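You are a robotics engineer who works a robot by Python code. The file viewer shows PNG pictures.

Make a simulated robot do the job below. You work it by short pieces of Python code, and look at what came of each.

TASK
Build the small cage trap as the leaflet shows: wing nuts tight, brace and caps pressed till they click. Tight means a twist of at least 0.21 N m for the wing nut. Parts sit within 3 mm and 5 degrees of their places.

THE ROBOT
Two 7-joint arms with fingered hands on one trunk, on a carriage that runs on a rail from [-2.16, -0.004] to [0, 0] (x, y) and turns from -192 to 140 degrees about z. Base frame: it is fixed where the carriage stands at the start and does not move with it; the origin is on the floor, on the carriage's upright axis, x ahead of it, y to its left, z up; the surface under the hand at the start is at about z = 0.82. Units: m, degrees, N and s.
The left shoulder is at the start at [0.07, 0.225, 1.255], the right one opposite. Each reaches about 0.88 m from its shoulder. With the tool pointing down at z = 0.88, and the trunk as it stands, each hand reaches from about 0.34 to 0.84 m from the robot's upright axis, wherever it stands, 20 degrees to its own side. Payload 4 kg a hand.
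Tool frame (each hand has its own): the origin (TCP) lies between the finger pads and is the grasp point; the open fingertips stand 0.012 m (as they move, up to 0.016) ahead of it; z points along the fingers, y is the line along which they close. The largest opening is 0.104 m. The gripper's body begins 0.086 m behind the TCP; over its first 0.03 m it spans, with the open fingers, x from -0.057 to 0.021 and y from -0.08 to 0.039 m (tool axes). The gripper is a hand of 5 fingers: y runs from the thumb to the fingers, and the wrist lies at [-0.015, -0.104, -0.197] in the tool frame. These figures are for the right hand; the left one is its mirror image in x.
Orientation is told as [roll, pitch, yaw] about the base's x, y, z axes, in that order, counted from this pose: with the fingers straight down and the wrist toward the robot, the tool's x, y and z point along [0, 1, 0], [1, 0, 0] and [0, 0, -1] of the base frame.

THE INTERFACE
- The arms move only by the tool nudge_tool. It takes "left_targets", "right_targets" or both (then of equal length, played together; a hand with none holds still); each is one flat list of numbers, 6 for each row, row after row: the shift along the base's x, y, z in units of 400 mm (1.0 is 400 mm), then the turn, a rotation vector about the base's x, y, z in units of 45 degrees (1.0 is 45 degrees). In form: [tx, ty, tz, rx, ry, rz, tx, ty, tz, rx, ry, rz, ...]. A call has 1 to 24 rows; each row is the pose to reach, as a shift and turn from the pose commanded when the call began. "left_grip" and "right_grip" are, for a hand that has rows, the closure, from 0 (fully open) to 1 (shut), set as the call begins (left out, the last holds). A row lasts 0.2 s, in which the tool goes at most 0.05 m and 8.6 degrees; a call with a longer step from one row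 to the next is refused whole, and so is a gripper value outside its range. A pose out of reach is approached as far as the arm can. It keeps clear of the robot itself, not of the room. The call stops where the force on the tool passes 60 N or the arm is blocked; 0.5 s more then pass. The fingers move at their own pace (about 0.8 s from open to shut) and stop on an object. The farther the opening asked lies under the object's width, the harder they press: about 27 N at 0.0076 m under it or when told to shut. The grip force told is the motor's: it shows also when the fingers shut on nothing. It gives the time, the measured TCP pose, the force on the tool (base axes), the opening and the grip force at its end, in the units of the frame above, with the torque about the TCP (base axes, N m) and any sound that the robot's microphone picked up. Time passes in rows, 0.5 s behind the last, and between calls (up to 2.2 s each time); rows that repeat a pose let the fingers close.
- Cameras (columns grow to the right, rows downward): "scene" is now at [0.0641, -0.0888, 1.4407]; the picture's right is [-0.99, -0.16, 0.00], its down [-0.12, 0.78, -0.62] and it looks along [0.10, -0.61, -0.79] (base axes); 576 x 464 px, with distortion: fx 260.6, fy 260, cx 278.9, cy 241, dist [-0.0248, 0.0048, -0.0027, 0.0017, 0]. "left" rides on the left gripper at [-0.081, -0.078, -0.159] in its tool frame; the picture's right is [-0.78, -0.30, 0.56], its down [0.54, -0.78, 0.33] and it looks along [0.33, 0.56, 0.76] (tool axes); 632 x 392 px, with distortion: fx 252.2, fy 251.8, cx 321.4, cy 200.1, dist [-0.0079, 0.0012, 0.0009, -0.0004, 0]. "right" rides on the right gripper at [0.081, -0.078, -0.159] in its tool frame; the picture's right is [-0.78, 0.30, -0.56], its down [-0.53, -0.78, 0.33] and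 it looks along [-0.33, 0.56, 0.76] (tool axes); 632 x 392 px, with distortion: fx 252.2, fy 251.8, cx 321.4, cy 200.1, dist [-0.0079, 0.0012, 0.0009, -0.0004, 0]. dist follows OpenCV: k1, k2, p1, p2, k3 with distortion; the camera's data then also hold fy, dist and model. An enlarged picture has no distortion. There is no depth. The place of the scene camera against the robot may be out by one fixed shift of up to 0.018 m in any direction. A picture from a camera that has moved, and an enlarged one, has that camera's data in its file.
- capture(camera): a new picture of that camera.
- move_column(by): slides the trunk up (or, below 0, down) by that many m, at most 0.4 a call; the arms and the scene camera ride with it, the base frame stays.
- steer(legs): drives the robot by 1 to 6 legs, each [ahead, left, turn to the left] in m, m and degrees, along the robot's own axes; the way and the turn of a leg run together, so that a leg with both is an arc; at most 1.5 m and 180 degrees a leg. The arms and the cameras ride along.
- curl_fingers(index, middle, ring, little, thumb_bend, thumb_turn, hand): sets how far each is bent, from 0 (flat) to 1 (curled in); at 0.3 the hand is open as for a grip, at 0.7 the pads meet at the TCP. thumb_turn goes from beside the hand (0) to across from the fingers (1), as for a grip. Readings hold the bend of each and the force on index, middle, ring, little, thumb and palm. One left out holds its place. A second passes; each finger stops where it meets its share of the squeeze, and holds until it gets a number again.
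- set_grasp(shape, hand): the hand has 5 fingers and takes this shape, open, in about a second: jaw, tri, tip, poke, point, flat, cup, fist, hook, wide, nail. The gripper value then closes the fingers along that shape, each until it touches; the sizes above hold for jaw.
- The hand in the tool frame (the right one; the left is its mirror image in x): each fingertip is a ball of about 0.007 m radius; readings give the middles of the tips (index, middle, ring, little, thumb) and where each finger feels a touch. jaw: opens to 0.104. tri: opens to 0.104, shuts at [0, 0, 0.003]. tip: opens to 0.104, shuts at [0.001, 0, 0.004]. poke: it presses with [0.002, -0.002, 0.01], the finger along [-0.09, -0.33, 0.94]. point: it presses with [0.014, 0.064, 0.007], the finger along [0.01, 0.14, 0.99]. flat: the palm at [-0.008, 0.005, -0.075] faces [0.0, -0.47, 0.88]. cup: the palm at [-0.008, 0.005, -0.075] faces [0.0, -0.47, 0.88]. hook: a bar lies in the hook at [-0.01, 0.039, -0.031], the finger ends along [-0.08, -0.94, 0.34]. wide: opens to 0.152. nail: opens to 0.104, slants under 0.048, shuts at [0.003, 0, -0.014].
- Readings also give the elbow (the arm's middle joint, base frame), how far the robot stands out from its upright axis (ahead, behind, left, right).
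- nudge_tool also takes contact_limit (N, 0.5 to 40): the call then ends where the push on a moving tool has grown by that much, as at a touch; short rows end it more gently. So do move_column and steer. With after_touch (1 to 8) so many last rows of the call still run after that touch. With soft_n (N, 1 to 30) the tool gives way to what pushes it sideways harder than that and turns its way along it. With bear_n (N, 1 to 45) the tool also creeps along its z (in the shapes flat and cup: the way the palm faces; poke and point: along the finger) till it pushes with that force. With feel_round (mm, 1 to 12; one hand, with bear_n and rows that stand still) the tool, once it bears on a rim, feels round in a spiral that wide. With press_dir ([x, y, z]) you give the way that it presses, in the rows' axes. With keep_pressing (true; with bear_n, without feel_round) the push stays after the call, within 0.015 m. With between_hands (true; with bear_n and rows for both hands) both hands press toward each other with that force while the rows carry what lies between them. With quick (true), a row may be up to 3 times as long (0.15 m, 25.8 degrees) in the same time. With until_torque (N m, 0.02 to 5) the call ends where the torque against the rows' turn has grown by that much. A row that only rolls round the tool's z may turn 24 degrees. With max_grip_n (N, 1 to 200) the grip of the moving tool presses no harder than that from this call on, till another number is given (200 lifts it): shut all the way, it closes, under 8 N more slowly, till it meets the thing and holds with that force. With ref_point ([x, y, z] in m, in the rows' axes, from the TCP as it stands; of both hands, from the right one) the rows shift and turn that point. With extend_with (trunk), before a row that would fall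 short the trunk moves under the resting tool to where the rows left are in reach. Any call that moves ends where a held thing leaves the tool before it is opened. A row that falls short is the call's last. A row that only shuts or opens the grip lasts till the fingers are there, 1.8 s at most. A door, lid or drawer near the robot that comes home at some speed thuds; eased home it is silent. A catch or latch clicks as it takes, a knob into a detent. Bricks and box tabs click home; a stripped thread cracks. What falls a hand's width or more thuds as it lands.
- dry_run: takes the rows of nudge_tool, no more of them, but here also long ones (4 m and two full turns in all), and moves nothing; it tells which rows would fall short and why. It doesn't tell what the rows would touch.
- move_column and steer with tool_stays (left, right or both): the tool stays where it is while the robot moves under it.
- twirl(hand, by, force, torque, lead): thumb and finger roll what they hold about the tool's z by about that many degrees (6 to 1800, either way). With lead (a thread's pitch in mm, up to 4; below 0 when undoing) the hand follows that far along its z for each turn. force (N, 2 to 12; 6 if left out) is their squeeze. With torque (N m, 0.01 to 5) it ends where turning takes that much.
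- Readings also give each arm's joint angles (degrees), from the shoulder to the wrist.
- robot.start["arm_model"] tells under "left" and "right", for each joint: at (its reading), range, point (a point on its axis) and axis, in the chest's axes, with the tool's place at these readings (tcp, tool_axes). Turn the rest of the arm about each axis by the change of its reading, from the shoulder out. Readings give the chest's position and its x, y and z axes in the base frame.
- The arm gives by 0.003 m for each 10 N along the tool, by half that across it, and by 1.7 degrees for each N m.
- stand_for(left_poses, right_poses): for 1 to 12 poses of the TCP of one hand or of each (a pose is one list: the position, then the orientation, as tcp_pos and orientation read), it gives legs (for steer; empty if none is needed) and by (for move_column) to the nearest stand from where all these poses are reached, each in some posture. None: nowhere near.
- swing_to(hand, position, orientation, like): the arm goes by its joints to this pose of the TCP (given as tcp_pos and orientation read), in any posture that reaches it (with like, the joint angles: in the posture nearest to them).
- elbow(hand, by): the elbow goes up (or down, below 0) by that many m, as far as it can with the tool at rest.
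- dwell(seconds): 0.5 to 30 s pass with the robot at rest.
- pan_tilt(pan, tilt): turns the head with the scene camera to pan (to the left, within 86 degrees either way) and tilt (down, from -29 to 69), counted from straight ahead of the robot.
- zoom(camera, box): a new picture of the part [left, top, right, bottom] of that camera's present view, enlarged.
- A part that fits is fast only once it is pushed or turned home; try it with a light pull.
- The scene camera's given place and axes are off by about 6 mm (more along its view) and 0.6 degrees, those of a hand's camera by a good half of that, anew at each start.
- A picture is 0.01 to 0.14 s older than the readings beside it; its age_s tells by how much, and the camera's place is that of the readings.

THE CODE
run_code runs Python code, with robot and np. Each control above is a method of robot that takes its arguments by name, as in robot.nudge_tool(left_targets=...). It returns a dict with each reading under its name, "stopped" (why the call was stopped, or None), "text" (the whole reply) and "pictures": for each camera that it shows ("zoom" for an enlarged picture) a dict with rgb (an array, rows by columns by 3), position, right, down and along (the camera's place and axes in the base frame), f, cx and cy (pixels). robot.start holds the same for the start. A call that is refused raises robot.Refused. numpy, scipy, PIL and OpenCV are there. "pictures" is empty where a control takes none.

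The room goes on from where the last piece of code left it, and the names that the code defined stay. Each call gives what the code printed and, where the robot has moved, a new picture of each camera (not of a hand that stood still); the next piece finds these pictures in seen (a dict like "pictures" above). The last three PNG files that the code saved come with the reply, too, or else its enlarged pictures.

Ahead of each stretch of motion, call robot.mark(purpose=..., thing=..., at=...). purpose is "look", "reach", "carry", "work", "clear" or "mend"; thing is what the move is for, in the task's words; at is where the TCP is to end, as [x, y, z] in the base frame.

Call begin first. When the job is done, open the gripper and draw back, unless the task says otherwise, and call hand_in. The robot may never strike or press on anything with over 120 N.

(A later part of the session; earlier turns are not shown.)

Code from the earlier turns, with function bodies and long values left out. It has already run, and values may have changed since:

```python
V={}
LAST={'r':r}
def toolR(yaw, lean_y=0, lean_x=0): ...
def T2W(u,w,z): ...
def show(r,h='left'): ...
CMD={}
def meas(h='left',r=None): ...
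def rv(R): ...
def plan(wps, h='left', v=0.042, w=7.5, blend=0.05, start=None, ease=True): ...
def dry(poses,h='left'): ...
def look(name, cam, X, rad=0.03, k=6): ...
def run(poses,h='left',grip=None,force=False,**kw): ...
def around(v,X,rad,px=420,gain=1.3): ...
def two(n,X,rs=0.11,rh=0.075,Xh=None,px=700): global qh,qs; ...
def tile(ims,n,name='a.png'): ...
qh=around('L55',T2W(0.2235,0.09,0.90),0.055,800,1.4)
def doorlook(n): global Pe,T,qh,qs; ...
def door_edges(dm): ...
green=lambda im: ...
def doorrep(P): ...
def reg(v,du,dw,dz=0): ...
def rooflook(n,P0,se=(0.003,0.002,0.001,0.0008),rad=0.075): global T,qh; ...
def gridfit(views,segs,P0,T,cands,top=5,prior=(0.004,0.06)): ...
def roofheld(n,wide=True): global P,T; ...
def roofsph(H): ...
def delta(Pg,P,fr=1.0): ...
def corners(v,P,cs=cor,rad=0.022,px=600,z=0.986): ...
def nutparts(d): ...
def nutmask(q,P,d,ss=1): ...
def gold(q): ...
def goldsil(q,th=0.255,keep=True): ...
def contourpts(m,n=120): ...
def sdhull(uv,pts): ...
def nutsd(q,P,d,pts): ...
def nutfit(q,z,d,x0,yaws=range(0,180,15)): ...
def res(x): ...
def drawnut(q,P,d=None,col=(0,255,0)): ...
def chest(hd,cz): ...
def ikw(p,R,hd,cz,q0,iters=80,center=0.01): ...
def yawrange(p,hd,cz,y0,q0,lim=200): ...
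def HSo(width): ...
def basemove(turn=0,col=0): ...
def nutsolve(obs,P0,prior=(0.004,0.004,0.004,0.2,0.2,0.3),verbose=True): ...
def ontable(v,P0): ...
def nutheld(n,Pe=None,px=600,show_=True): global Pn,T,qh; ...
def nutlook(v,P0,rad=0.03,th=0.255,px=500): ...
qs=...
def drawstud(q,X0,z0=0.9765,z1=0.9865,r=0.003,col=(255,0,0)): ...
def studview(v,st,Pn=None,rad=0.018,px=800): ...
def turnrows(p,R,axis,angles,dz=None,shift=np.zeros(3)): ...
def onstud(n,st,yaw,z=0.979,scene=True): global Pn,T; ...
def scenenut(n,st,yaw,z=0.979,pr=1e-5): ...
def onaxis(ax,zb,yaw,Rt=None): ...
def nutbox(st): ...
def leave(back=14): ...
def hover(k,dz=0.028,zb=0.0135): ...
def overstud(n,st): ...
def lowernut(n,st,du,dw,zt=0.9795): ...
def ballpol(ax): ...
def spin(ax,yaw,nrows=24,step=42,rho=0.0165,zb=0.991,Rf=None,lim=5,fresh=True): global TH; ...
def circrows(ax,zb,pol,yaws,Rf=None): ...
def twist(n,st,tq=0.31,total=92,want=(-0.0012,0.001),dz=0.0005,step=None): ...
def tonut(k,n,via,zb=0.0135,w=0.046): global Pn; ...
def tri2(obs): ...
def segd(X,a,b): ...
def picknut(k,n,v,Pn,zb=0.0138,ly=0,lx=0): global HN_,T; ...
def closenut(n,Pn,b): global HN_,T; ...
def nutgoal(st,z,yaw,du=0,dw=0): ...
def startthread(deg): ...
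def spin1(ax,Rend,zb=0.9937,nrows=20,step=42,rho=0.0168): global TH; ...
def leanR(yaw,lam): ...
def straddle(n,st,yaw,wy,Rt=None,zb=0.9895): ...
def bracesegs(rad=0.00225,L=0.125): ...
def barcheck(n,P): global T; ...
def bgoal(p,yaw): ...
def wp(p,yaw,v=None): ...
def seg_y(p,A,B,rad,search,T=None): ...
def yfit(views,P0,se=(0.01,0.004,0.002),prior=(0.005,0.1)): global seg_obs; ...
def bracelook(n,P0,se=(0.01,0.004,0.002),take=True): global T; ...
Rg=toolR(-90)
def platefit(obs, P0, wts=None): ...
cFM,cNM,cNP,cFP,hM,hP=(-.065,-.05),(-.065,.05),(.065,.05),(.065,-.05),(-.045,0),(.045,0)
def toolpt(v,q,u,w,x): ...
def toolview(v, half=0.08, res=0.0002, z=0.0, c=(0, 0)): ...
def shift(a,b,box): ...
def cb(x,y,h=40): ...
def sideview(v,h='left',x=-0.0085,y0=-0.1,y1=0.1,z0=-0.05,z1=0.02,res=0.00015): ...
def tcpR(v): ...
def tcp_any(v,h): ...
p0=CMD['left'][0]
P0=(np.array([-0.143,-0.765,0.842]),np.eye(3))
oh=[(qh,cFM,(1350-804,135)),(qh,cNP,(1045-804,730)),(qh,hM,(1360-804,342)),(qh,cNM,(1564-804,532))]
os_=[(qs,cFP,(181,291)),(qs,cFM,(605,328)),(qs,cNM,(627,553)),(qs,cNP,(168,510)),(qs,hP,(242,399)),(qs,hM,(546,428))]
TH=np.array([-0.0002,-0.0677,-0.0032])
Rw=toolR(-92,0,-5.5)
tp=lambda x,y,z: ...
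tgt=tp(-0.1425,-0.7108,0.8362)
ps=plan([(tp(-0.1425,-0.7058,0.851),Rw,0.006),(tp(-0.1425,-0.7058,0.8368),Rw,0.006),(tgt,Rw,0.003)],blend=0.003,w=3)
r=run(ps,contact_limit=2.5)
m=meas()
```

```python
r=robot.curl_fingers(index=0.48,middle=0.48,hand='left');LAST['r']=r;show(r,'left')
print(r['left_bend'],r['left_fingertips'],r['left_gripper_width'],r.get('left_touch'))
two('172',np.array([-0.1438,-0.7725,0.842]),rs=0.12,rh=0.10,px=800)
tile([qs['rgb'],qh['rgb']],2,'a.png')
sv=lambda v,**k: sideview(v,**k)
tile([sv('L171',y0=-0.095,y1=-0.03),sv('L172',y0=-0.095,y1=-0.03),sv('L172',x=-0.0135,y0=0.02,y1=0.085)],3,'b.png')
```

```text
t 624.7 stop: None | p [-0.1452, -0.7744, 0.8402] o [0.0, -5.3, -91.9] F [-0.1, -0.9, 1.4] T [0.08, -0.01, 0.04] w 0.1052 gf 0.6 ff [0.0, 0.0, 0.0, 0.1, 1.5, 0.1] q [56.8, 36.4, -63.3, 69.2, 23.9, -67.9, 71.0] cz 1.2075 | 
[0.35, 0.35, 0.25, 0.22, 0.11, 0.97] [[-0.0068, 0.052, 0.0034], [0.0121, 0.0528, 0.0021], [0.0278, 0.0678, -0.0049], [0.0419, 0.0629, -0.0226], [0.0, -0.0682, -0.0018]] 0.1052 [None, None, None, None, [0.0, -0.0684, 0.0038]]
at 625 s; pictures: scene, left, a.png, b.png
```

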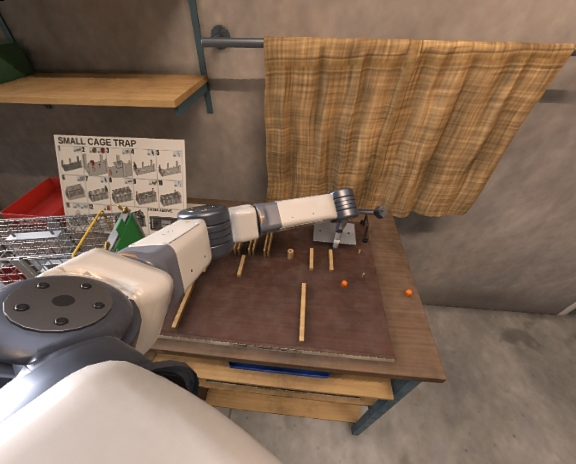

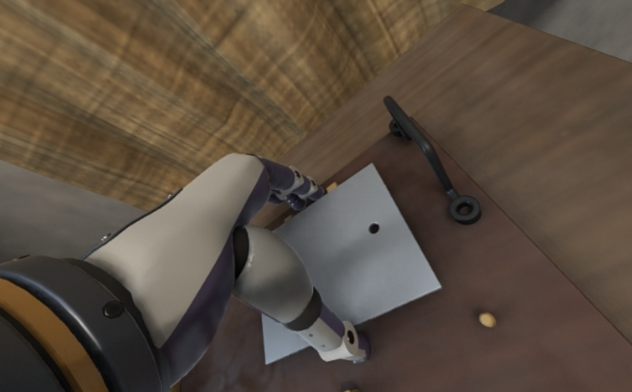

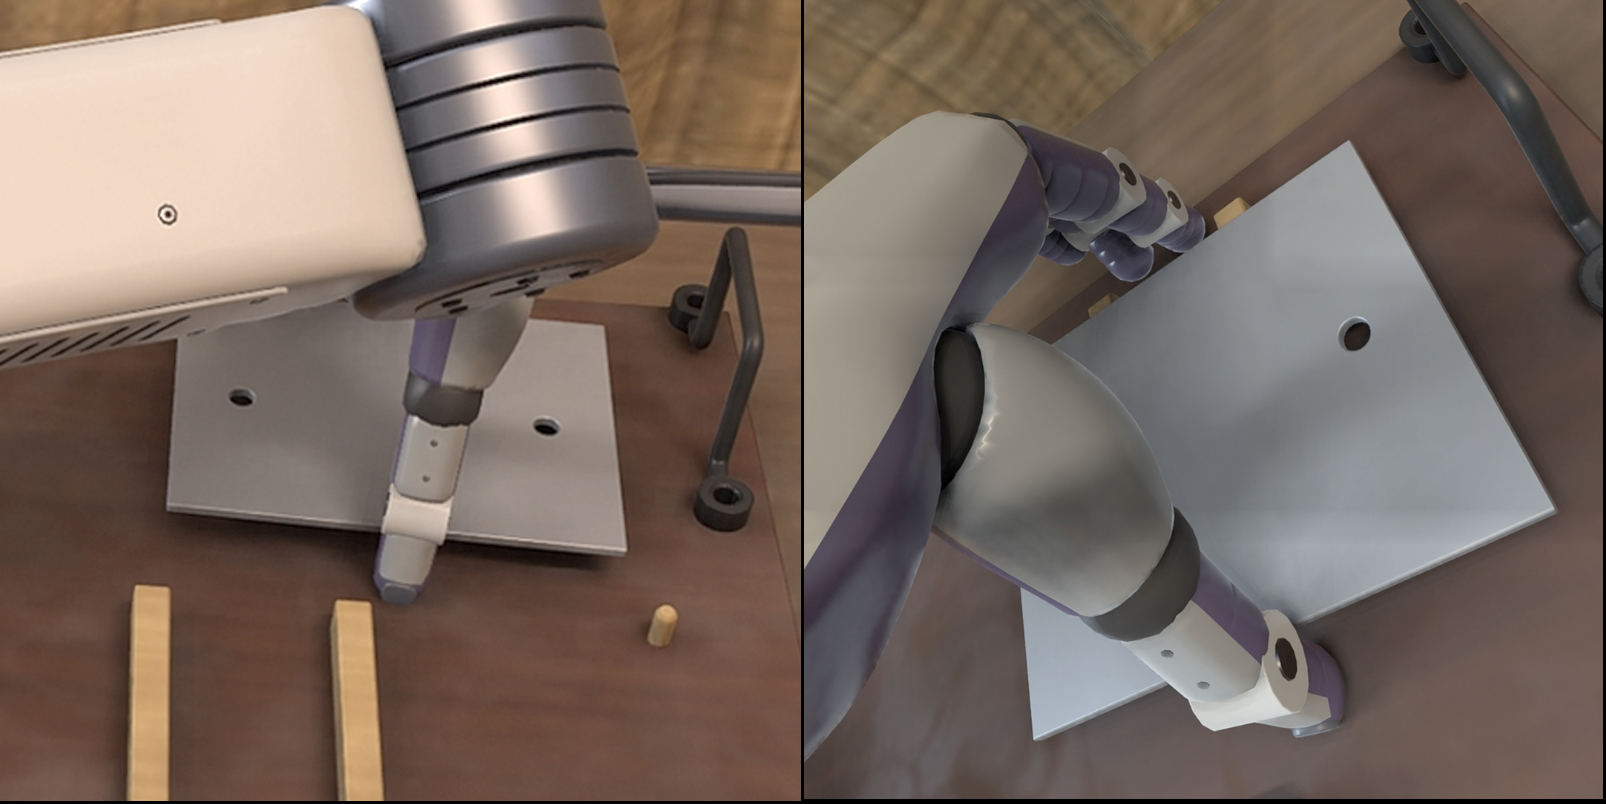

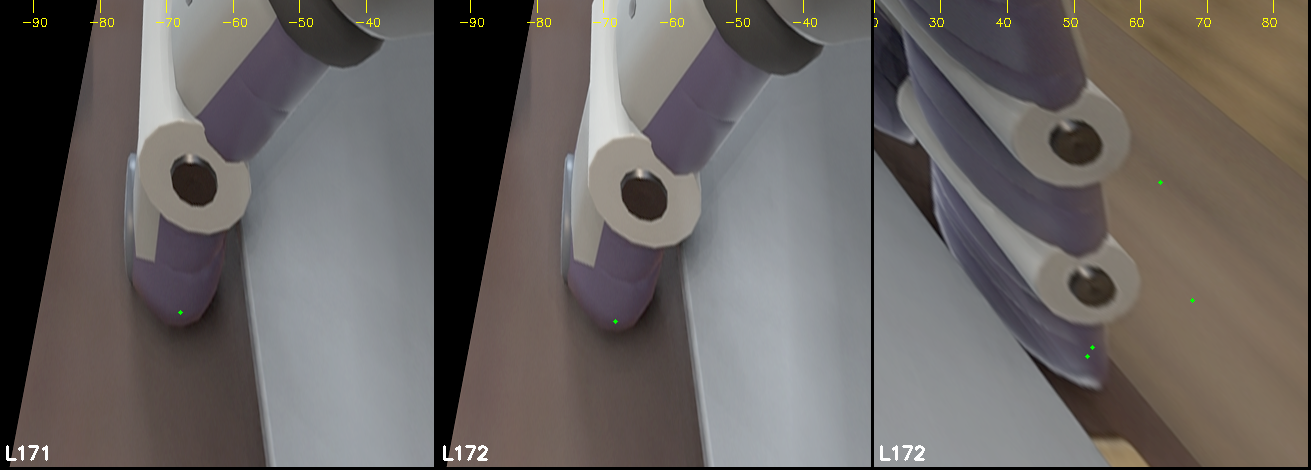

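```python
r=robot.dwell(seconds=1.2);LAST['r']=r;show(r,'left')
print(r['left_bend'],r['left_fingertips'],r['left_gripper_width'],r.get('left_touch'))
two('173',np.array([-0.1438,-0.7725,0.842]),rs=0.12,rh=0.10,px=800)
tile([qs['rgb'],qh['rgb']],2,'a.png')
tile([sv('L172',y0=-0.095,y1=-0.03),sv('L173',y0=-0.095,y1=-0.03),sv('L173',x=-0.0135,y0=0.02,y1=0.085)],3,'b.png')
```

```text
t 625.9 stop: None | p [-0.1451, -0.7745, 0.8399] o [0.0, -5.3, -91.9] F [1.2, -0.2, 1.0] T [0.03, -0.01, -0.01] w 0.1049 gf 1.5 ff [0.1, 1.1, 0.0, 0.0, 1.8, 0.1] q [56.8, 36.4, -63.3, 69.2, 23.9, -67.9, 71.1] cz 1.2075 | 
[0.34, 0.41, 0.25, 0.22, 0.05, 0.98] [[-0.0065, 0.0511, 0.0057], [0.0108, 0.045, 0.0024], [0.0278, 0.0678, -0.0049], [0.0419, 0.0629, -0.0226], [-0.0002, -0.0684, -0.0025]] 0.1049 [None, [0.0111, 0.0385, 0.0017], None, None, [-0.0008, -0.066, -0.0021]]
at 626 s; pictures: scene, a.png, b.png
```

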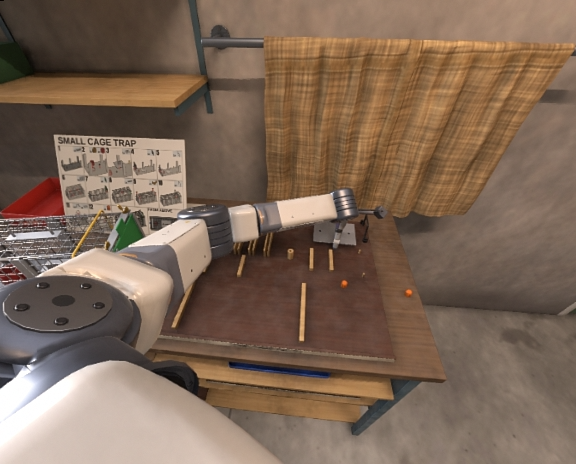

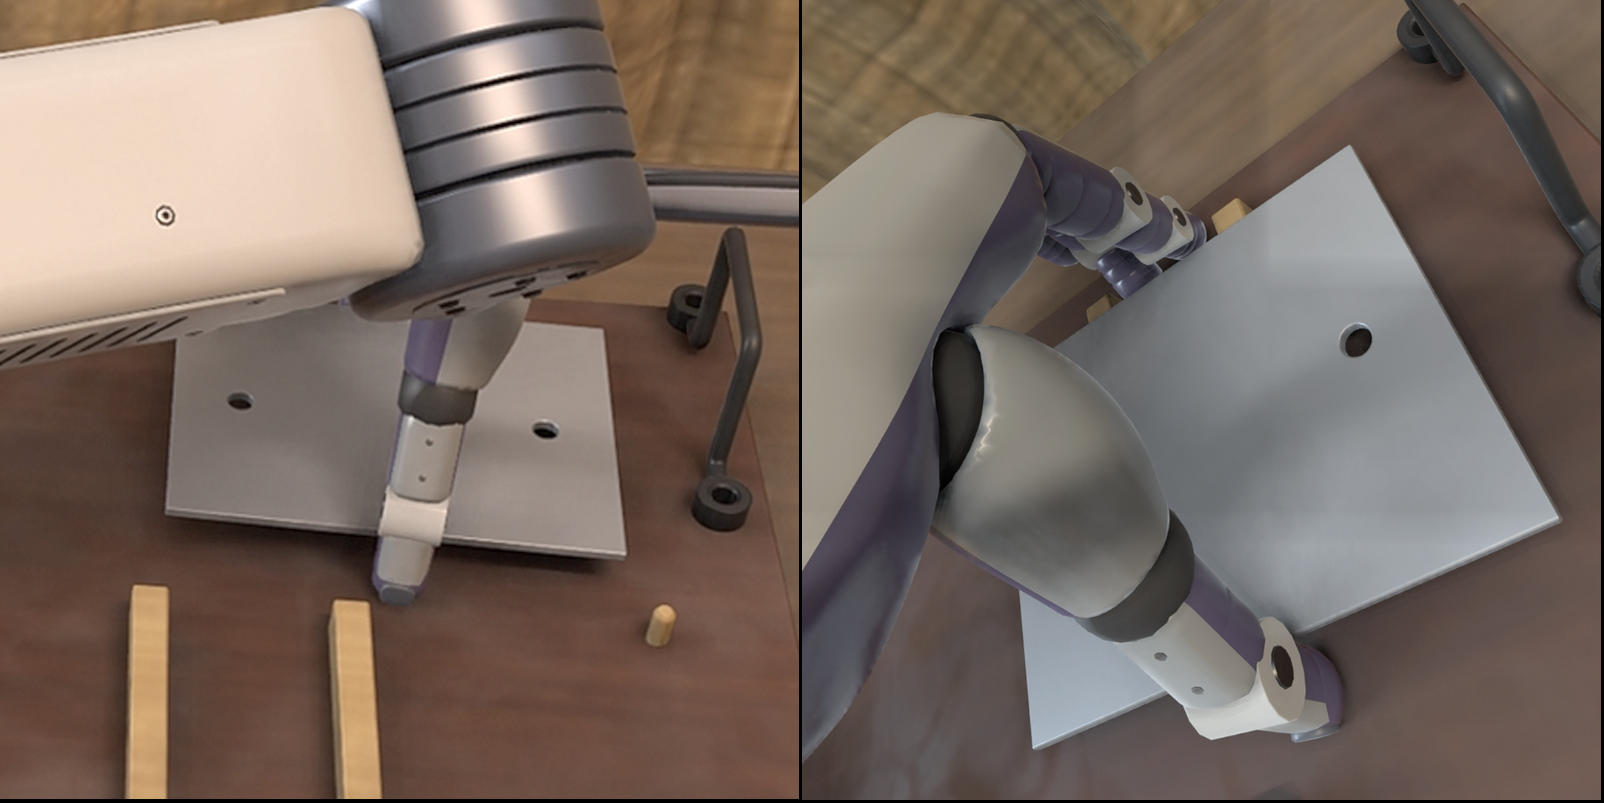

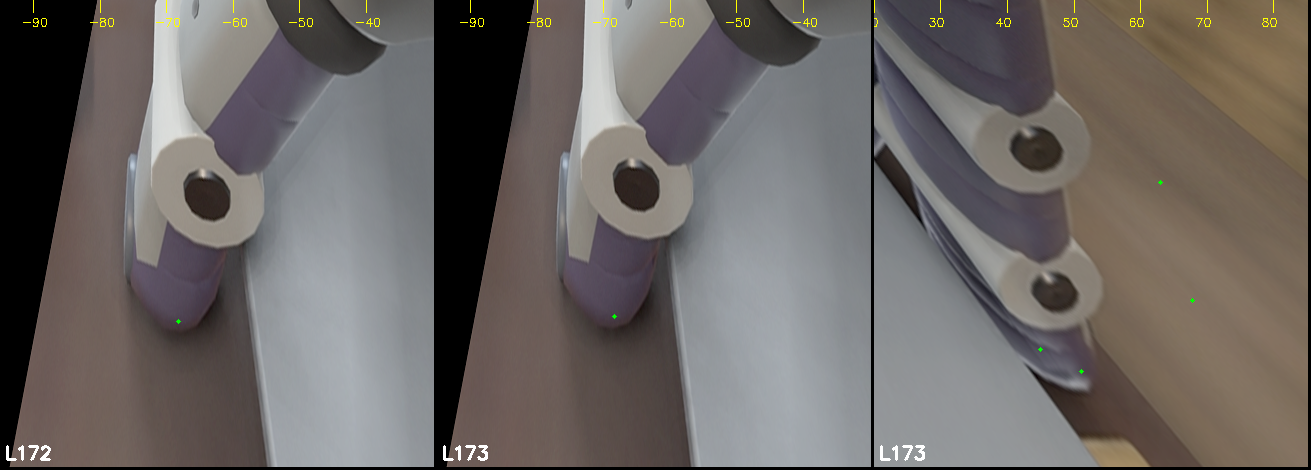

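```python
r=robot.dwell(seconds=1.0);LAST['r']=r;show(r,'left')
print(r['left_bend'],r['left_fingertips'],r['left_gripper_width'],r.get('left_touch'))
two('174',np.array([-0.1438,-0.7725,0.842]),rs=0.12,rh=0.10,px=800)
X=np.array([-0.147,-0.820,0.845])
tile([around(v,X,0.03,520)['rgb'] for v in('L172','L173','L174')],3,'a.png')
tile([sv('L174',y0=-0.095,y1=-0.03),sv('L174',x=-0.0135,y0=0.02,y1=0.085)],3,'b.png')
```

```text
t 626.9 stop: None | p [-0.1451, -0.7745, 0.8399] o [0.0, -5.3, -92.0] F [0.3, -0.7, 0.8] T [0.04, -0.01, -0.04] w 0.1075 gf 0.7 ff [0.0, 0.8, 0.1, 0.0, 1.3, 0.0] q [56.8, 36.4, -63.3, 69.3, 23.8, -67.9, 71.1] cz 1.2075 | 
[0.34, 0.41, 0.25, 0.22, 0.03, 0.97] [[-0.0064, 0.0528, 0.0042], [0.0108, 0.045, 0.0024], [0.0278, 0.0678, -0.0049], [0.0419, 0.0629, -0.0226], [-0.0008, -0.0699, -0.0033]] 0.1075 [None, [0.0111, 0.0389, 0.0016], None, None, [-0.0002, -0.0664, -0.0015]]
at 627 s; pictures: scene, left, a.png, b.png
```

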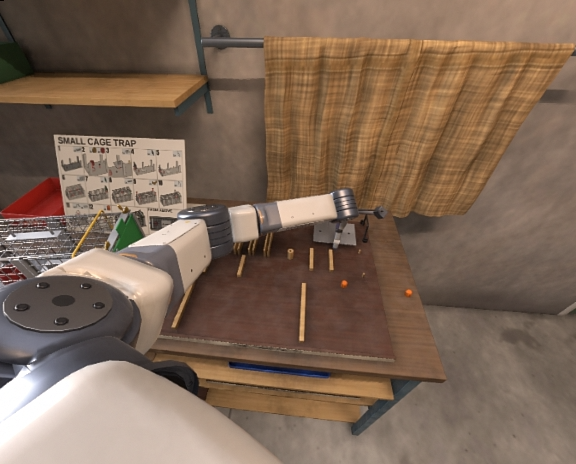

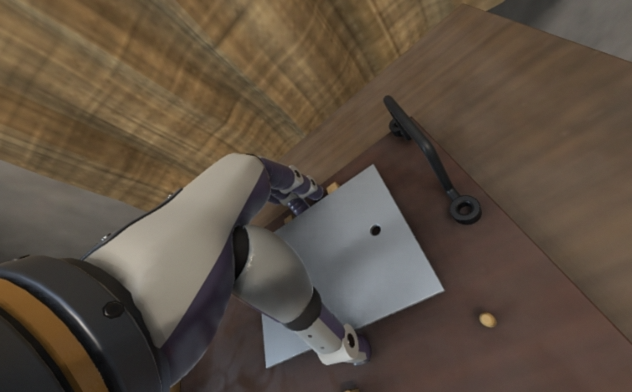

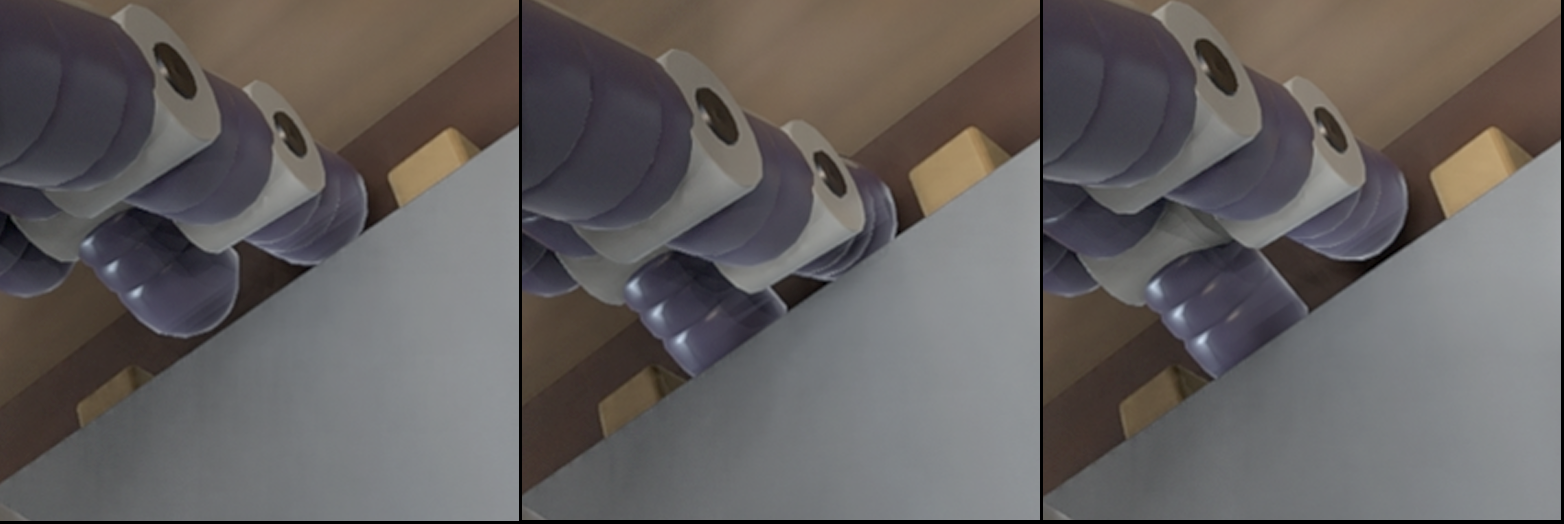

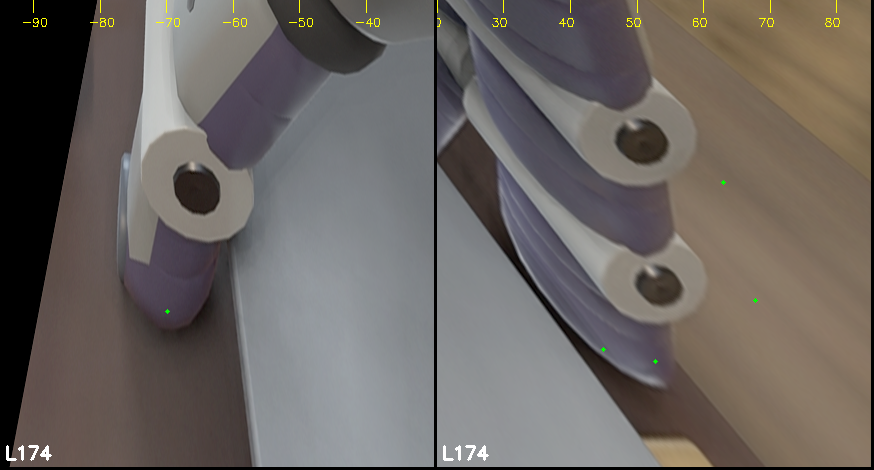

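```python
m=meas();CMD['left']=(m[0],Rw)
r=run([(m[0]+[0,0,0.0012],Rw)]*4,max_grip_n=10)
print(r['left_shape'],r['left_bend'],r['left_fingertips'],r['left_gripper_width'],r.get('left_touch'))
two('175',np.array([-0.1438,-0.7725,0.842]),rs=0.12,rh=0.10,px=800)
tile([sv('L175',y0=-0.095,y1=-0.03),sv('L175',x=-0.0135,y0=0.02,y1=0.085),around('L175',X,0.03,466)['rgb']],3,'b.png')
```

```text
t 628.3 stop: None | p [-0.1434, -0.776, 0.8404] o [0.0, -5.4, -92.0] F [-0.4, -0.1, -0.2] T [0.0, 0.0, 0.0] w 0.1009 gf 0.3 ff [0.0, 0.8, 0.0, 0.0, 0.5, 0.1] q [56.8, 36.5, -63.3, 69.4, 23.8, -68.0, 71.1] cz 1.2075 | left joints allow a turn about the tool's z of: [100.0, -70.0]
   meas-cmd mm [ 1.7 -1.5 -0.7] deg [ 0.1 -0.  -0. ]
fingers [0.39, 0.41, 0.25, 0.22, 0.01, 0.97] [[-0.0077, 0.0469, 0.0052], [0.0108, 0.045, 0.0024], [0.0278, 0.0678, -0.0049], [0.0419, 0.0629, -0.0226], [-0.0008, -0.0699, -0.0033]] 0.1009 [None, [0.0112, 0.038, 0.0029], None, None, [-0.0011, -0.0606, -0.0091]]
at 628 s; pictures: scene, left, b.png
```

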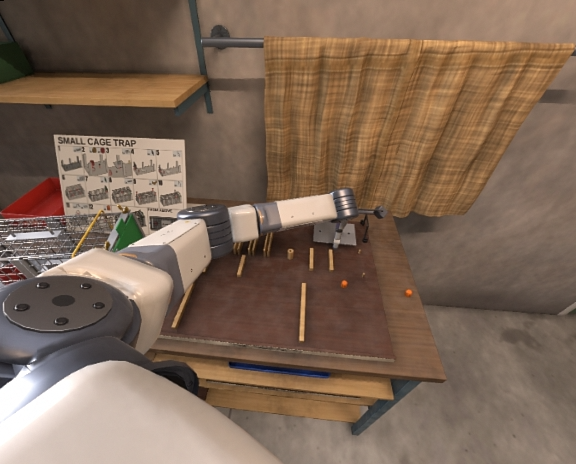

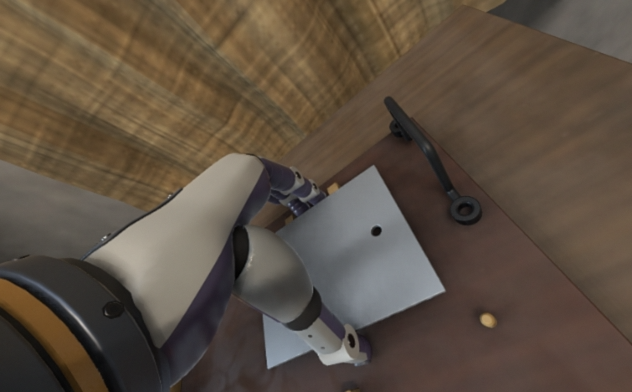

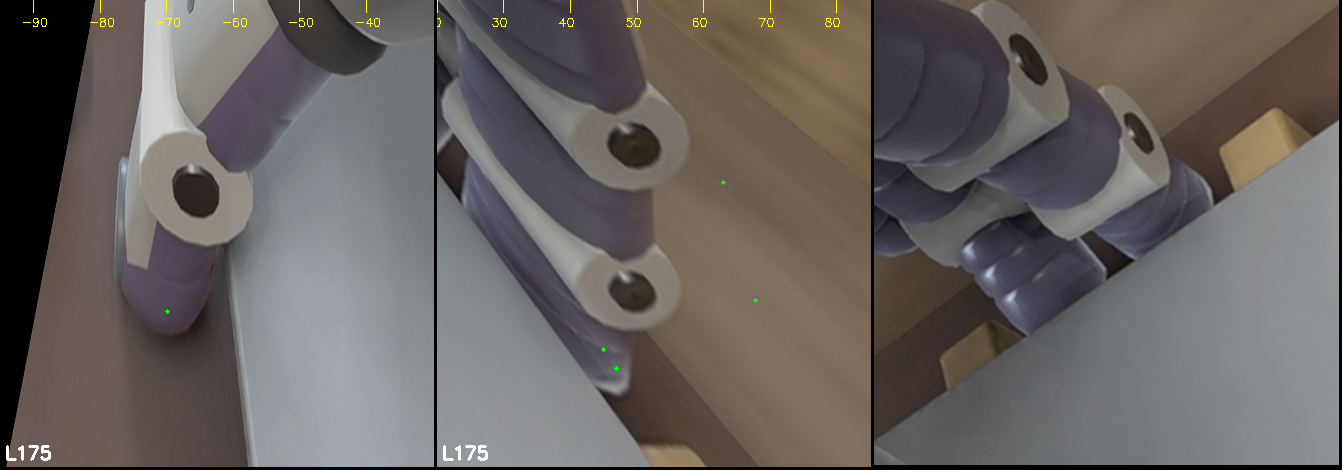

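```python
TH2=np.array([-0.0004,-0.0601,0.0013])
Rw=toolR(-91.3,-6.5,-4.6)
th=np.array([-0.1432,-0.7222,0.8368]);tgt=th-Rw@TH2
for nm,pt in dict(thumb_open=TH,idx=[-0.0062,0.0509,0.0039],mid=[0.0108,0.0503,0.0043],ring=[0.0277,0.0501,0.0],lit=[0.042,0.046,-0.014],ring_open=[0.028,0.068,-0.005]).items(): print(nm,np.round(tgt+Rw@np.array(pt),4))
robot.mark(purpose='mend',thing='guard plate',at=tgt.tolist())
p0=CMD['left'][0]
ps=plan([(p0+[0,0,0.0028],None,0.003),(tgt,Rw,0.004)],blend=0.002,w=2.5)
print(np.round([p[0]+p[1]@TH for p in ps],4),dry(ps)[:30])
r=run(ps,grip=1-0.120/0.152,max_grip_n=6)
m=meas();print('thumb if closed',m[0]+m[1]@TH2)
print(r['left_shape'],r['left_bend'],r['left_fingertips'],r['left_gripper_width'],r.get('left_touch'))
two('176',np.array([-0.1438,-0.7725,0.842]),rs=0.12,rh=0.10,px=800)
tile([qs['rgb'],qh['rgb']],2,'a.png')
```

```text
thumb_open [-0.1424 -0.7143  0.8406]
idx [-0.1508 -0.8329  0.8437]
mid [-0.1339 -0.8327  0.8414]
ring [-0.1166 -0.8326  0.8437]
lit [-0.1008 -0.8277  0.8556]
ring_open [-0.116 -0.85   0.85 ]
[[-0.1429 -0.7068  0.8393]
 [-0.1428 -0.7083  0.8406]
 [-0.1426 -0.7111  0.8406]
 [-0.1425 -0.7132  0.8406]
 [-0.1424 -0.7143  0.8406]] every row is in reach
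left fin
t 629.7 stop: None | p [-0.1416, -0.783, 0.8431] o [-6.6, -4.5, -90.8] F [-0.5, 0.1, -0.5] T [-0.02, 0.0, -0.02] w 0.1211 gf 0.2 ff [0.0, 0.0, 0.0, 0.1, 0.4, 0.1] q [55.0, 38.7, -60.3, 70.1, 26.5, -62.9, 72.3] cz 1.2075 | left joints allow a turn about the tool's z of: [100.0, -70.0]
   meas-cmd mm [ 1.9 -1.   0.3] deg [ 0.07  0.08 -0.03]
thumb if closed [-0.1413 -0.7232  0.8371]
wide [0.26, 0.26, 0.24, 0.19, 0.01, 0.99] [[-0.0059, 0.0658, -0.0023], [0.0105, 0.0673, 0.0], [0.0285, 0.0673, -0.0044], [0.0432, 0.0644, -0.0246], [-0.0003, -0.0679, -0.0034]] 0.1211 [None, None, None, None, [-0.0004, -0.0598, -0.0063]]
at 630 s; pictures: scene, left, a.png
```

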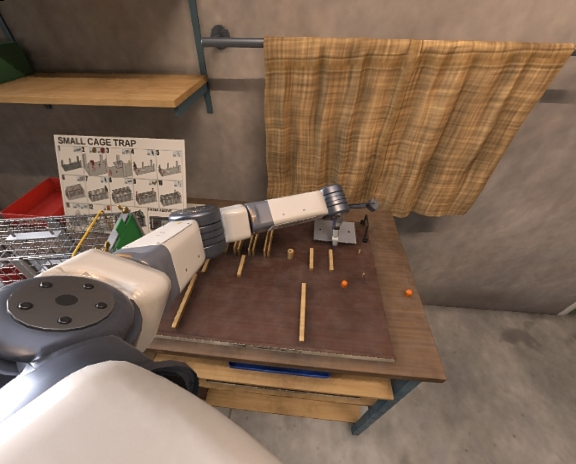

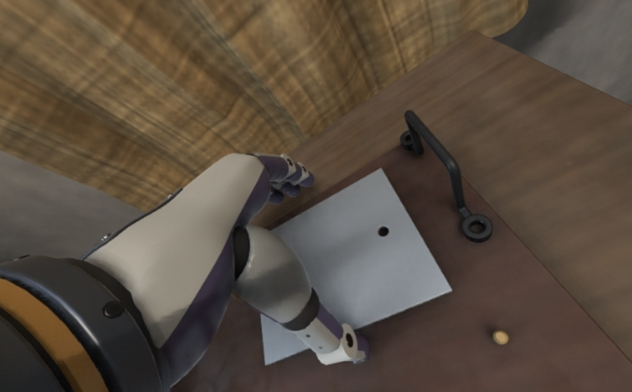

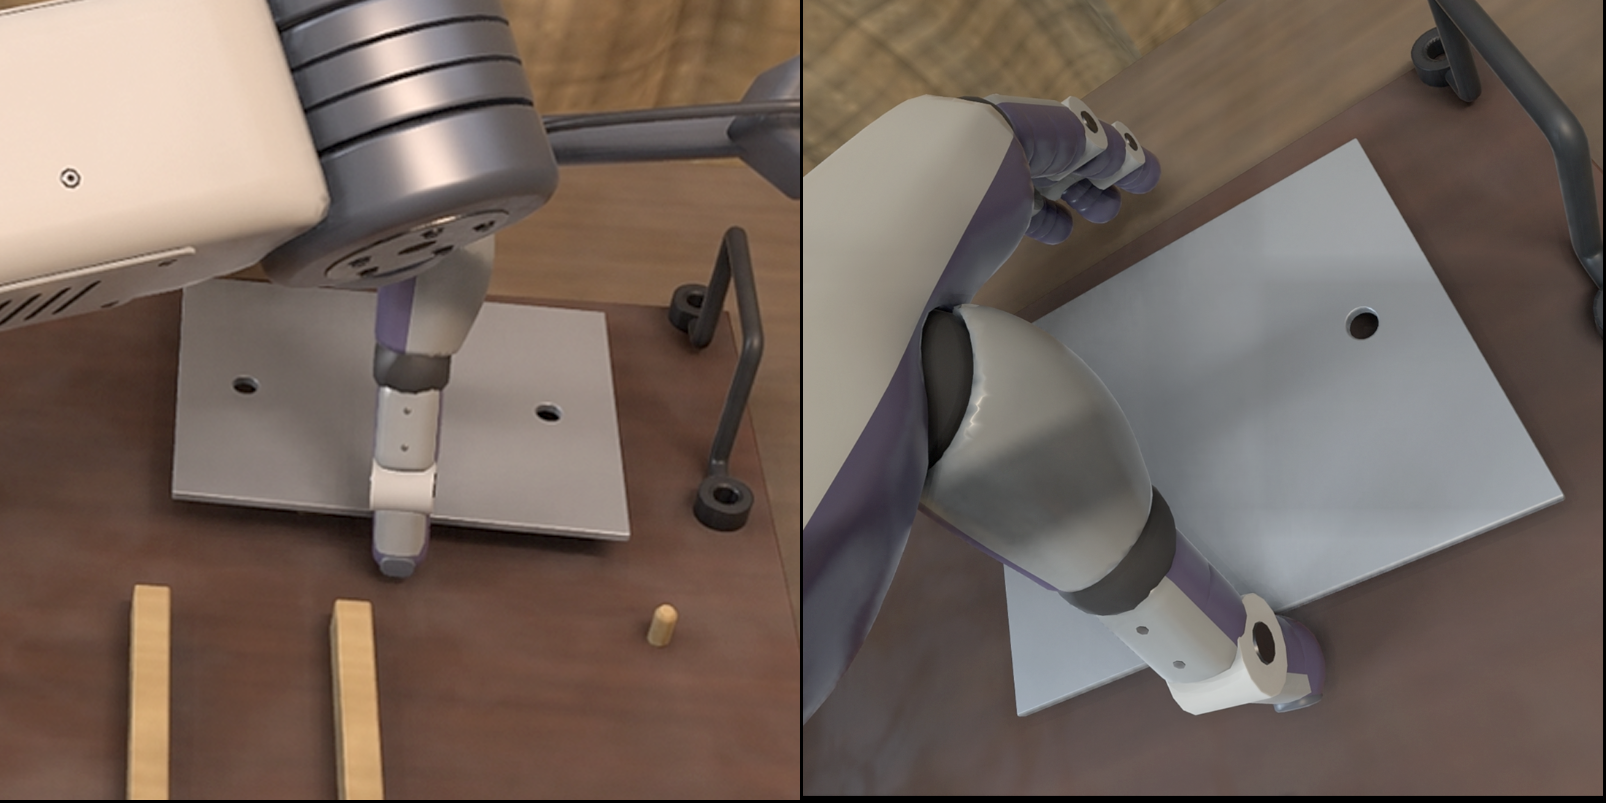

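```python
Rw=toolR(-91.8,-6.5,-3.9)
th=np.array([-0.1436,-0.7222,0.8354]);tgt=th-Rw@TH2
r=run([(tgt,Rw)]*5,grip=0.55,max_grip_n=6)
m=meas()
ft=np.array(r['left_fingertips']);print(np.round(m[0]+ft@m[1].T,4))
print([None if t is None else np.round(m[0]+m[1]@np.array(t),4).tolist() for t in r.get('left_touch')])
print(r['left_fingertips'],r['left_gripper_width'],r.get('left_touch'))
two('177',np.array([-0.1438,-0.7785,0.842]),rs=0.12,rh=0.10,px=800)
tile([qs['rgb'],qh['rgb']],2,'a.png')
tile([sv('L177',y0=-0.095,y1=-0.03),sv('L177',x=-0.0135,y0=0.02,y1=0.085)],3,'b.png')
```

```text
t 631.1 stop: None | p [-0.1443, -0.7816, 0.8418] o [-6.8, -3.9, -91.4] F [0.8, 0.6, 1.9] T [0.17, 0.03, 0.01] w 0.0978 gf 6.2 ff [2.8, 1.2, 1.7, 0.0, 7.2, 0.0] q [55.1, 38.6, -60.1, 69.5, 27.5, -62.5, 71.3] cz 1.2075 | left joints allow a turn about the tool's z of: [90.0, -70.0]
   meas-cmd mm [0.2 0.5 1.1] deg [-0.02  0.28 -0.06]
[[-0.1516 -0.8336  0.842 ]
 [-0.1357 -0.8323  0.8405]
 [-0.1171 -0.8324  0.8416]
 [-0.102  -0.8262  0.8534]
 [-0.1437 -0.7196  0.8357]]
[[-0.1517, -0.827, 0.8458], [-0.135, -0.8269, 0.8423], [-0.1176, -0.8273, 0.8423], None, [-0.1433, -0.7264, 0.8418]]
[[-0.0056, 0.0521, 0.004], [0.0103, 0.0503, 0.0035], [0.0287, 0.05, 0.0002], [0.0421, 0.0442, -0.0137], [-0.0007, -0.0623, 0.002]] 0.0978 [[-0.0063, 0.0457, -0.0001], [0.0106, 0.045, 0.0013], [0.0279, 0.045, -0.0007], None, [-0.0008, -0.0551, -0.0037]]
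at 631 s; pictures: scene, left, a.png, b.png
```

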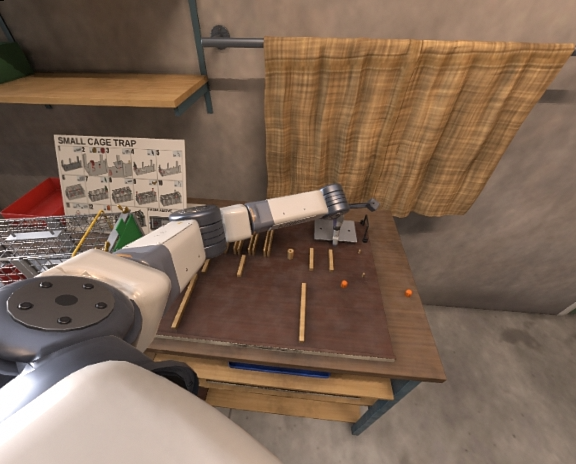

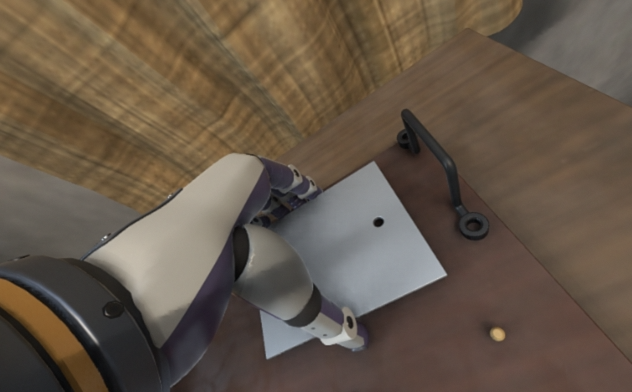

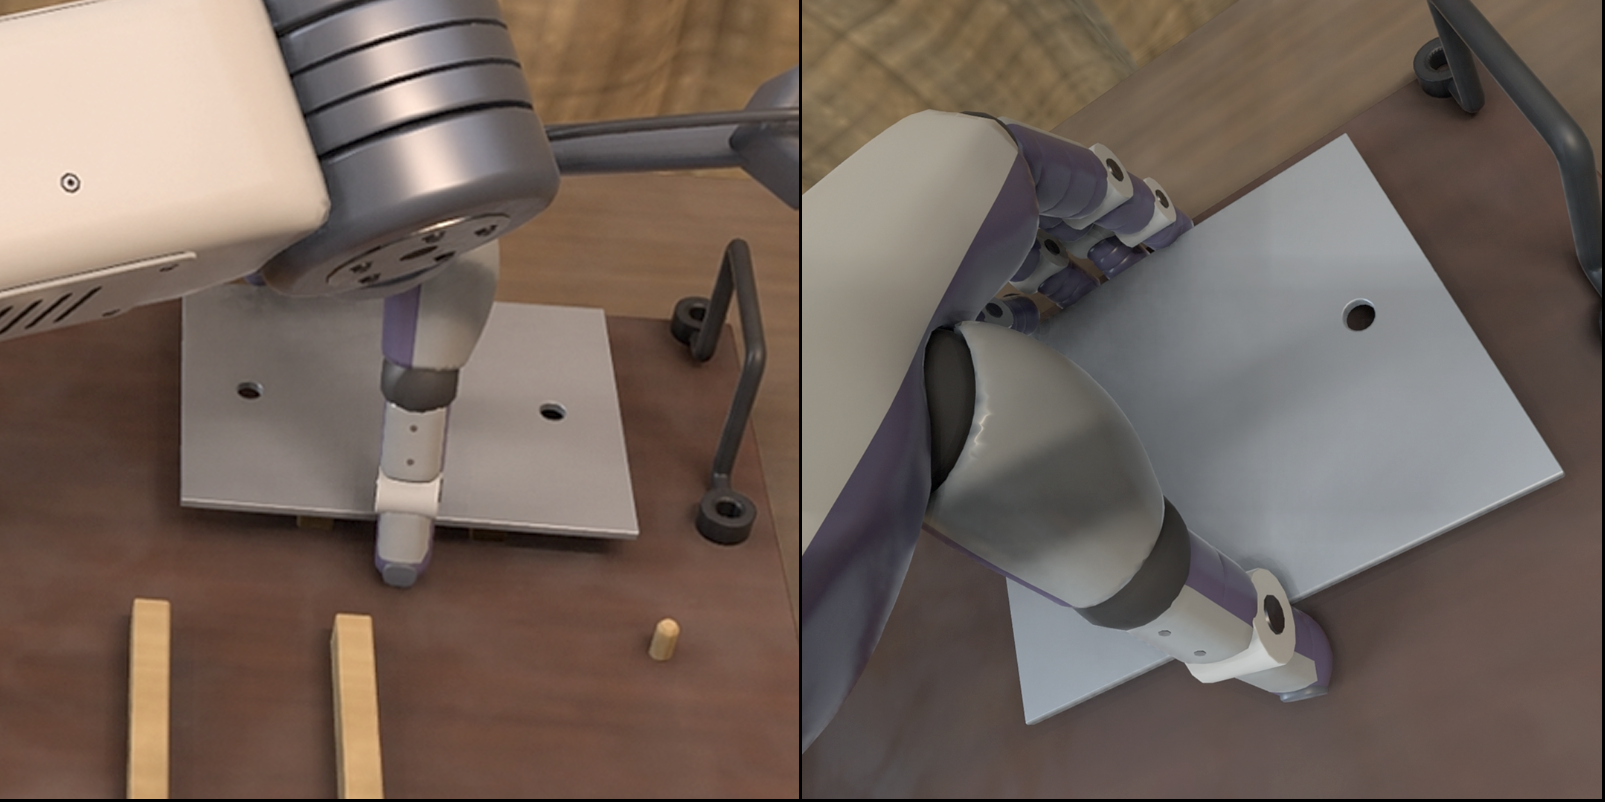

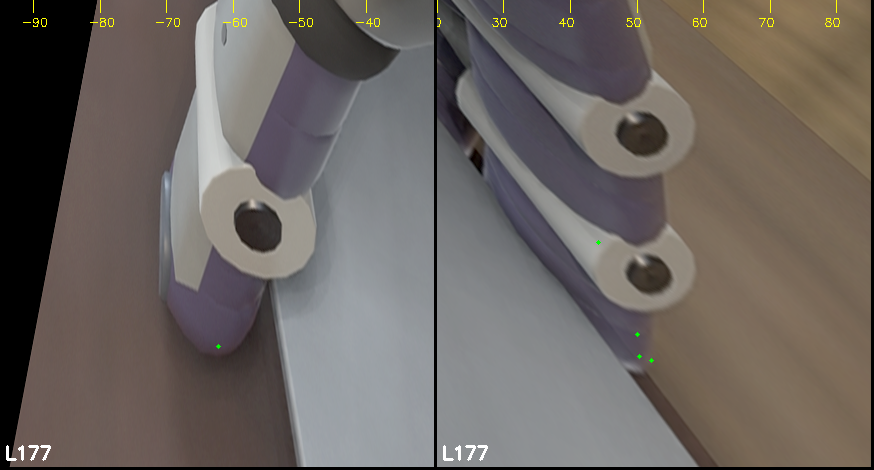

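```python
robot.mark(purpose='carry',thing='guard plate',at=T2W(0,0,0.987).tolist())
p0=CMD['left'][0]
r=run([(p0+[0,0,z],Rw) for z in (0.002,0.005,0.008)])
def rep(r):
    ft=np.array(r['left_fingertips']);t=r.get('left_touch') or [None]*5
    print('  tips',np.round(ft[[0,1,2,4],1:]*1000,1).tolist(),'touch',[None if x is None else np.round(np.array(x)[1:]*1000,1).tolist() for x in t])
rep(r)
look('L178','left',np.array([-0.1438,-0.7785,0.850]),0.10,4)
t_=r.get('left_touch')
if t_ and t_[4] and t_[4][2]<-0.0015:
    r=robot.dwell(seconds=0.6);LAST['r']=r;show(r,'left');rep(r)
    look('L179','left',np.array([-0.1438,-0.7785,0.850]),0.10,4)
vs=[v for v in('L177','L178','L179') if v in V]
tile([sv(v,y0=-0.095,y1=-0.03) for v in vs]+[sv(v,x=-0.0135,y0=0.02,y1=0.085) for v in vs],len(vs),'b.png')
tv=[toolview(v) for v in vs];tile(tv[1:],2,'a.png')
```

```text
t 632.2 stop: None | p [-0.1432, -0.7807, 0.8474] o [-6.6, -3.8, -91.3] F [0.1, -0.4, -0.9] T [-0.04, 0.01, 0.04] w 0.0979 gf 6.0 ff [2.7, 1.0, 1.7, 0.0, 5.1, 0.0] q [55.4, 38.8, -59.9, 70.2, 27.8, -63.3, 71.0] cz 1.2075 | left joints allow a turn about the tool's z of: [90.0, -70.0]
   meas-cmd mm [ 1.3  1.4 -1.3] deg [0.08 0.08 0.05]
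  tips [[50.2, 4.9], [50.5, 4.2], [50.0, 0.2], [-61.1, 1.3]] touch [[45.5, 1.6], [45.4, 0.4], [44.7, -1.5], None, [-55.4, -1.0]]
at 632 s; pictures: scene, left, b.png, a.png
```

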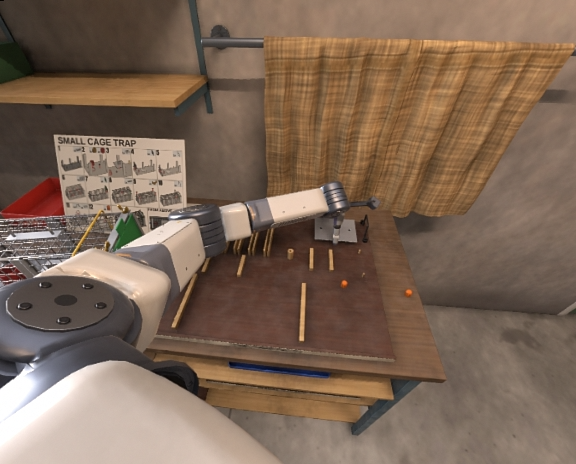

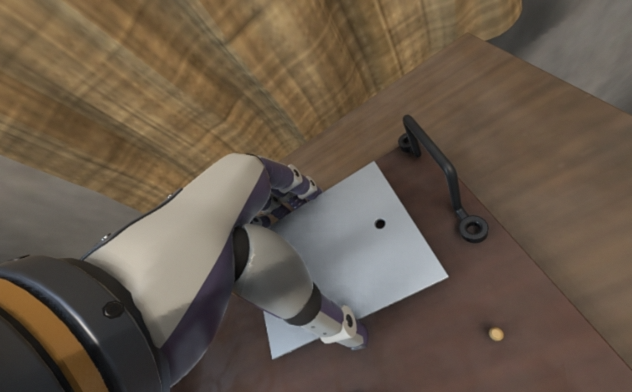

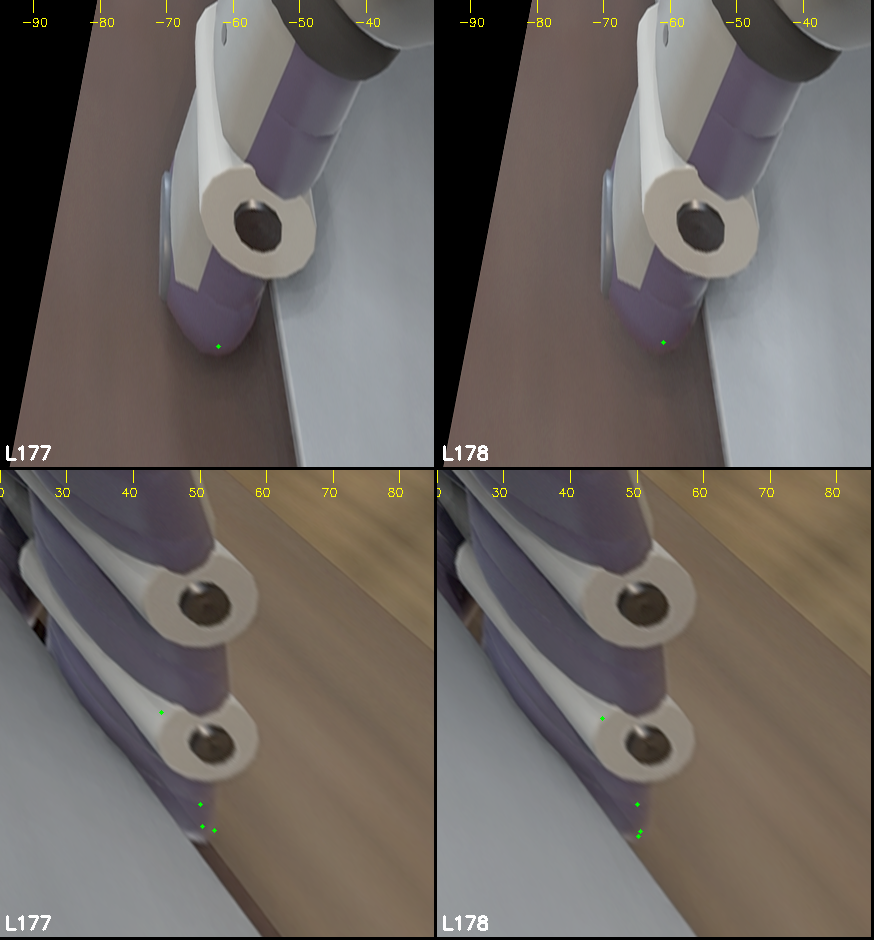

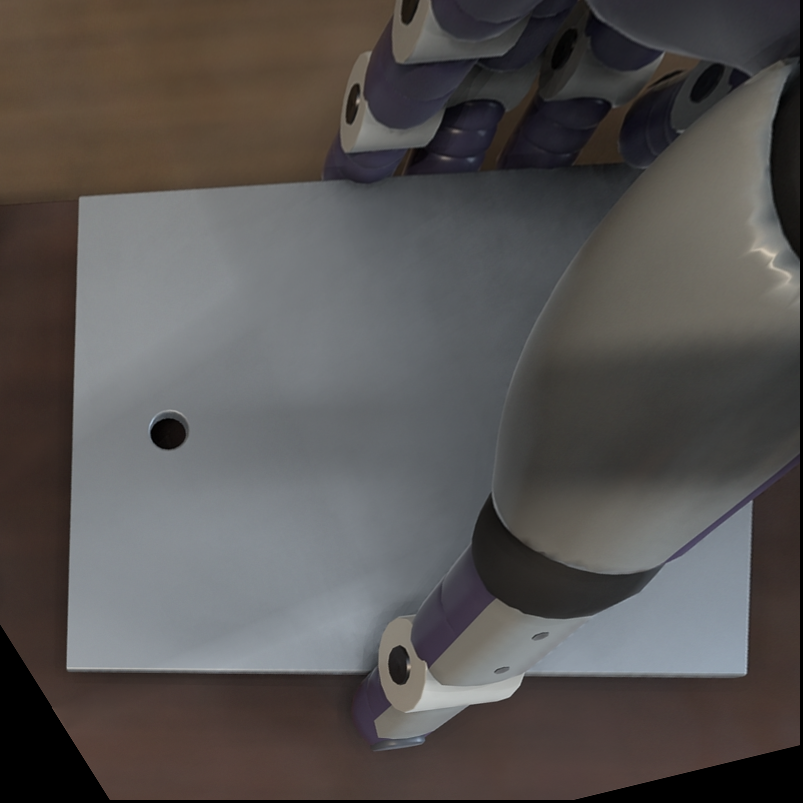

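```python
def edgez(a,b):
    A=toolview(a);B=toolview(b);out=[]
    for c in [(-0.064,0.041),(-0.0665,-0.054),(0.0695,-0.055)]:
        try: out.append(shift(A,B,cb(*c,h=35)))
        except Exception: out.append(None)
    return out
print('177->178',edgez('L177','L178'))
prev='L178'
for n in ('L179','L180'):
    r=robot.dwell(seconds=0.6);LAST['r']=r;show(r,'left');rep(r)
    look(n,'left',np.array([-0.1438,-0.7785,0.850]),0.10,4);print(prev,n,edgez(prev,n));prev=n
    t_=r.get('left_touch')
    if not(t_ and t_[4] and t_[4][2]<0.002):break
vs=[v for v in('L178','L179','L180') if v in V]
tile([sv(v,y0=-0.095,y1=-0.03) for v in vs],len(vs),'b.png')
```

```text
177->178 [array([-0.  ,  0.16], dtype=float32), array([-0.08,  1.11], dtype=float32), array([-5.47,  1.53], dtype=float32)]
t 632.8 stop: None | p [-0.1431, -0.7808, 0.8476] o [-6.6, -3.8, -91.3] F [-0.4, 0.1, -0.8] T [0.03, -0.01, -0.01] w 0.0969 gf 6.1 ff [2.6, 0.8, 1.9, 0.0, 5.0, 0.0] q [55.4, 38.8, -59.9, 70.2, 27.8, -63.3, 71.0] cz 1.2075 | 
  tips [[50.2, 4.9], [50.5, 4.2], [49.1, 0.2], [-61.1, 1.3]] touch [[44.8, 1.6], [44.9, 0.9], [44.7, -1.2], None, [-55.0, -0.2]]
L178 L179 [array([-0.09,  0.5 ], dtype=float32), array([0.56, 0.7 ], dtype=float32), array([ 0.58, -0.17], dtype=float32)]
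t 633.4 stop: None | p [-0.1431, -0.781, 0.8473] o [-6.6, -3.9, -91.3] F [-0.6, 0.0, -0.5] T [0.02, -0.04, 0.0] w 0.0983 gf 6.0 ff [2.6, 0.7, 1.8, 0.0, 5.1, 0.1] q [55.4, 38.8, -59.9, 70.2, 27.8, -63.3, 71.0] cz 1.2075 | 
  tips [[50.2, 4.9], [50.5, 4.2], [49.3, 0.9], [-61.2, 1.9]] touch [[45.3, 1.4], [45.5, 0.1], [44.6, -0.7], None, [-55.2, -0.7]]
L179 L180 [array([ 0.02, -0.03], dtype=float32), array([-1.08, -0.62], dtype=float32), array([-0.43,  0.83], dtype=float32)]
at 633 s; pictures: scene, b.png
```

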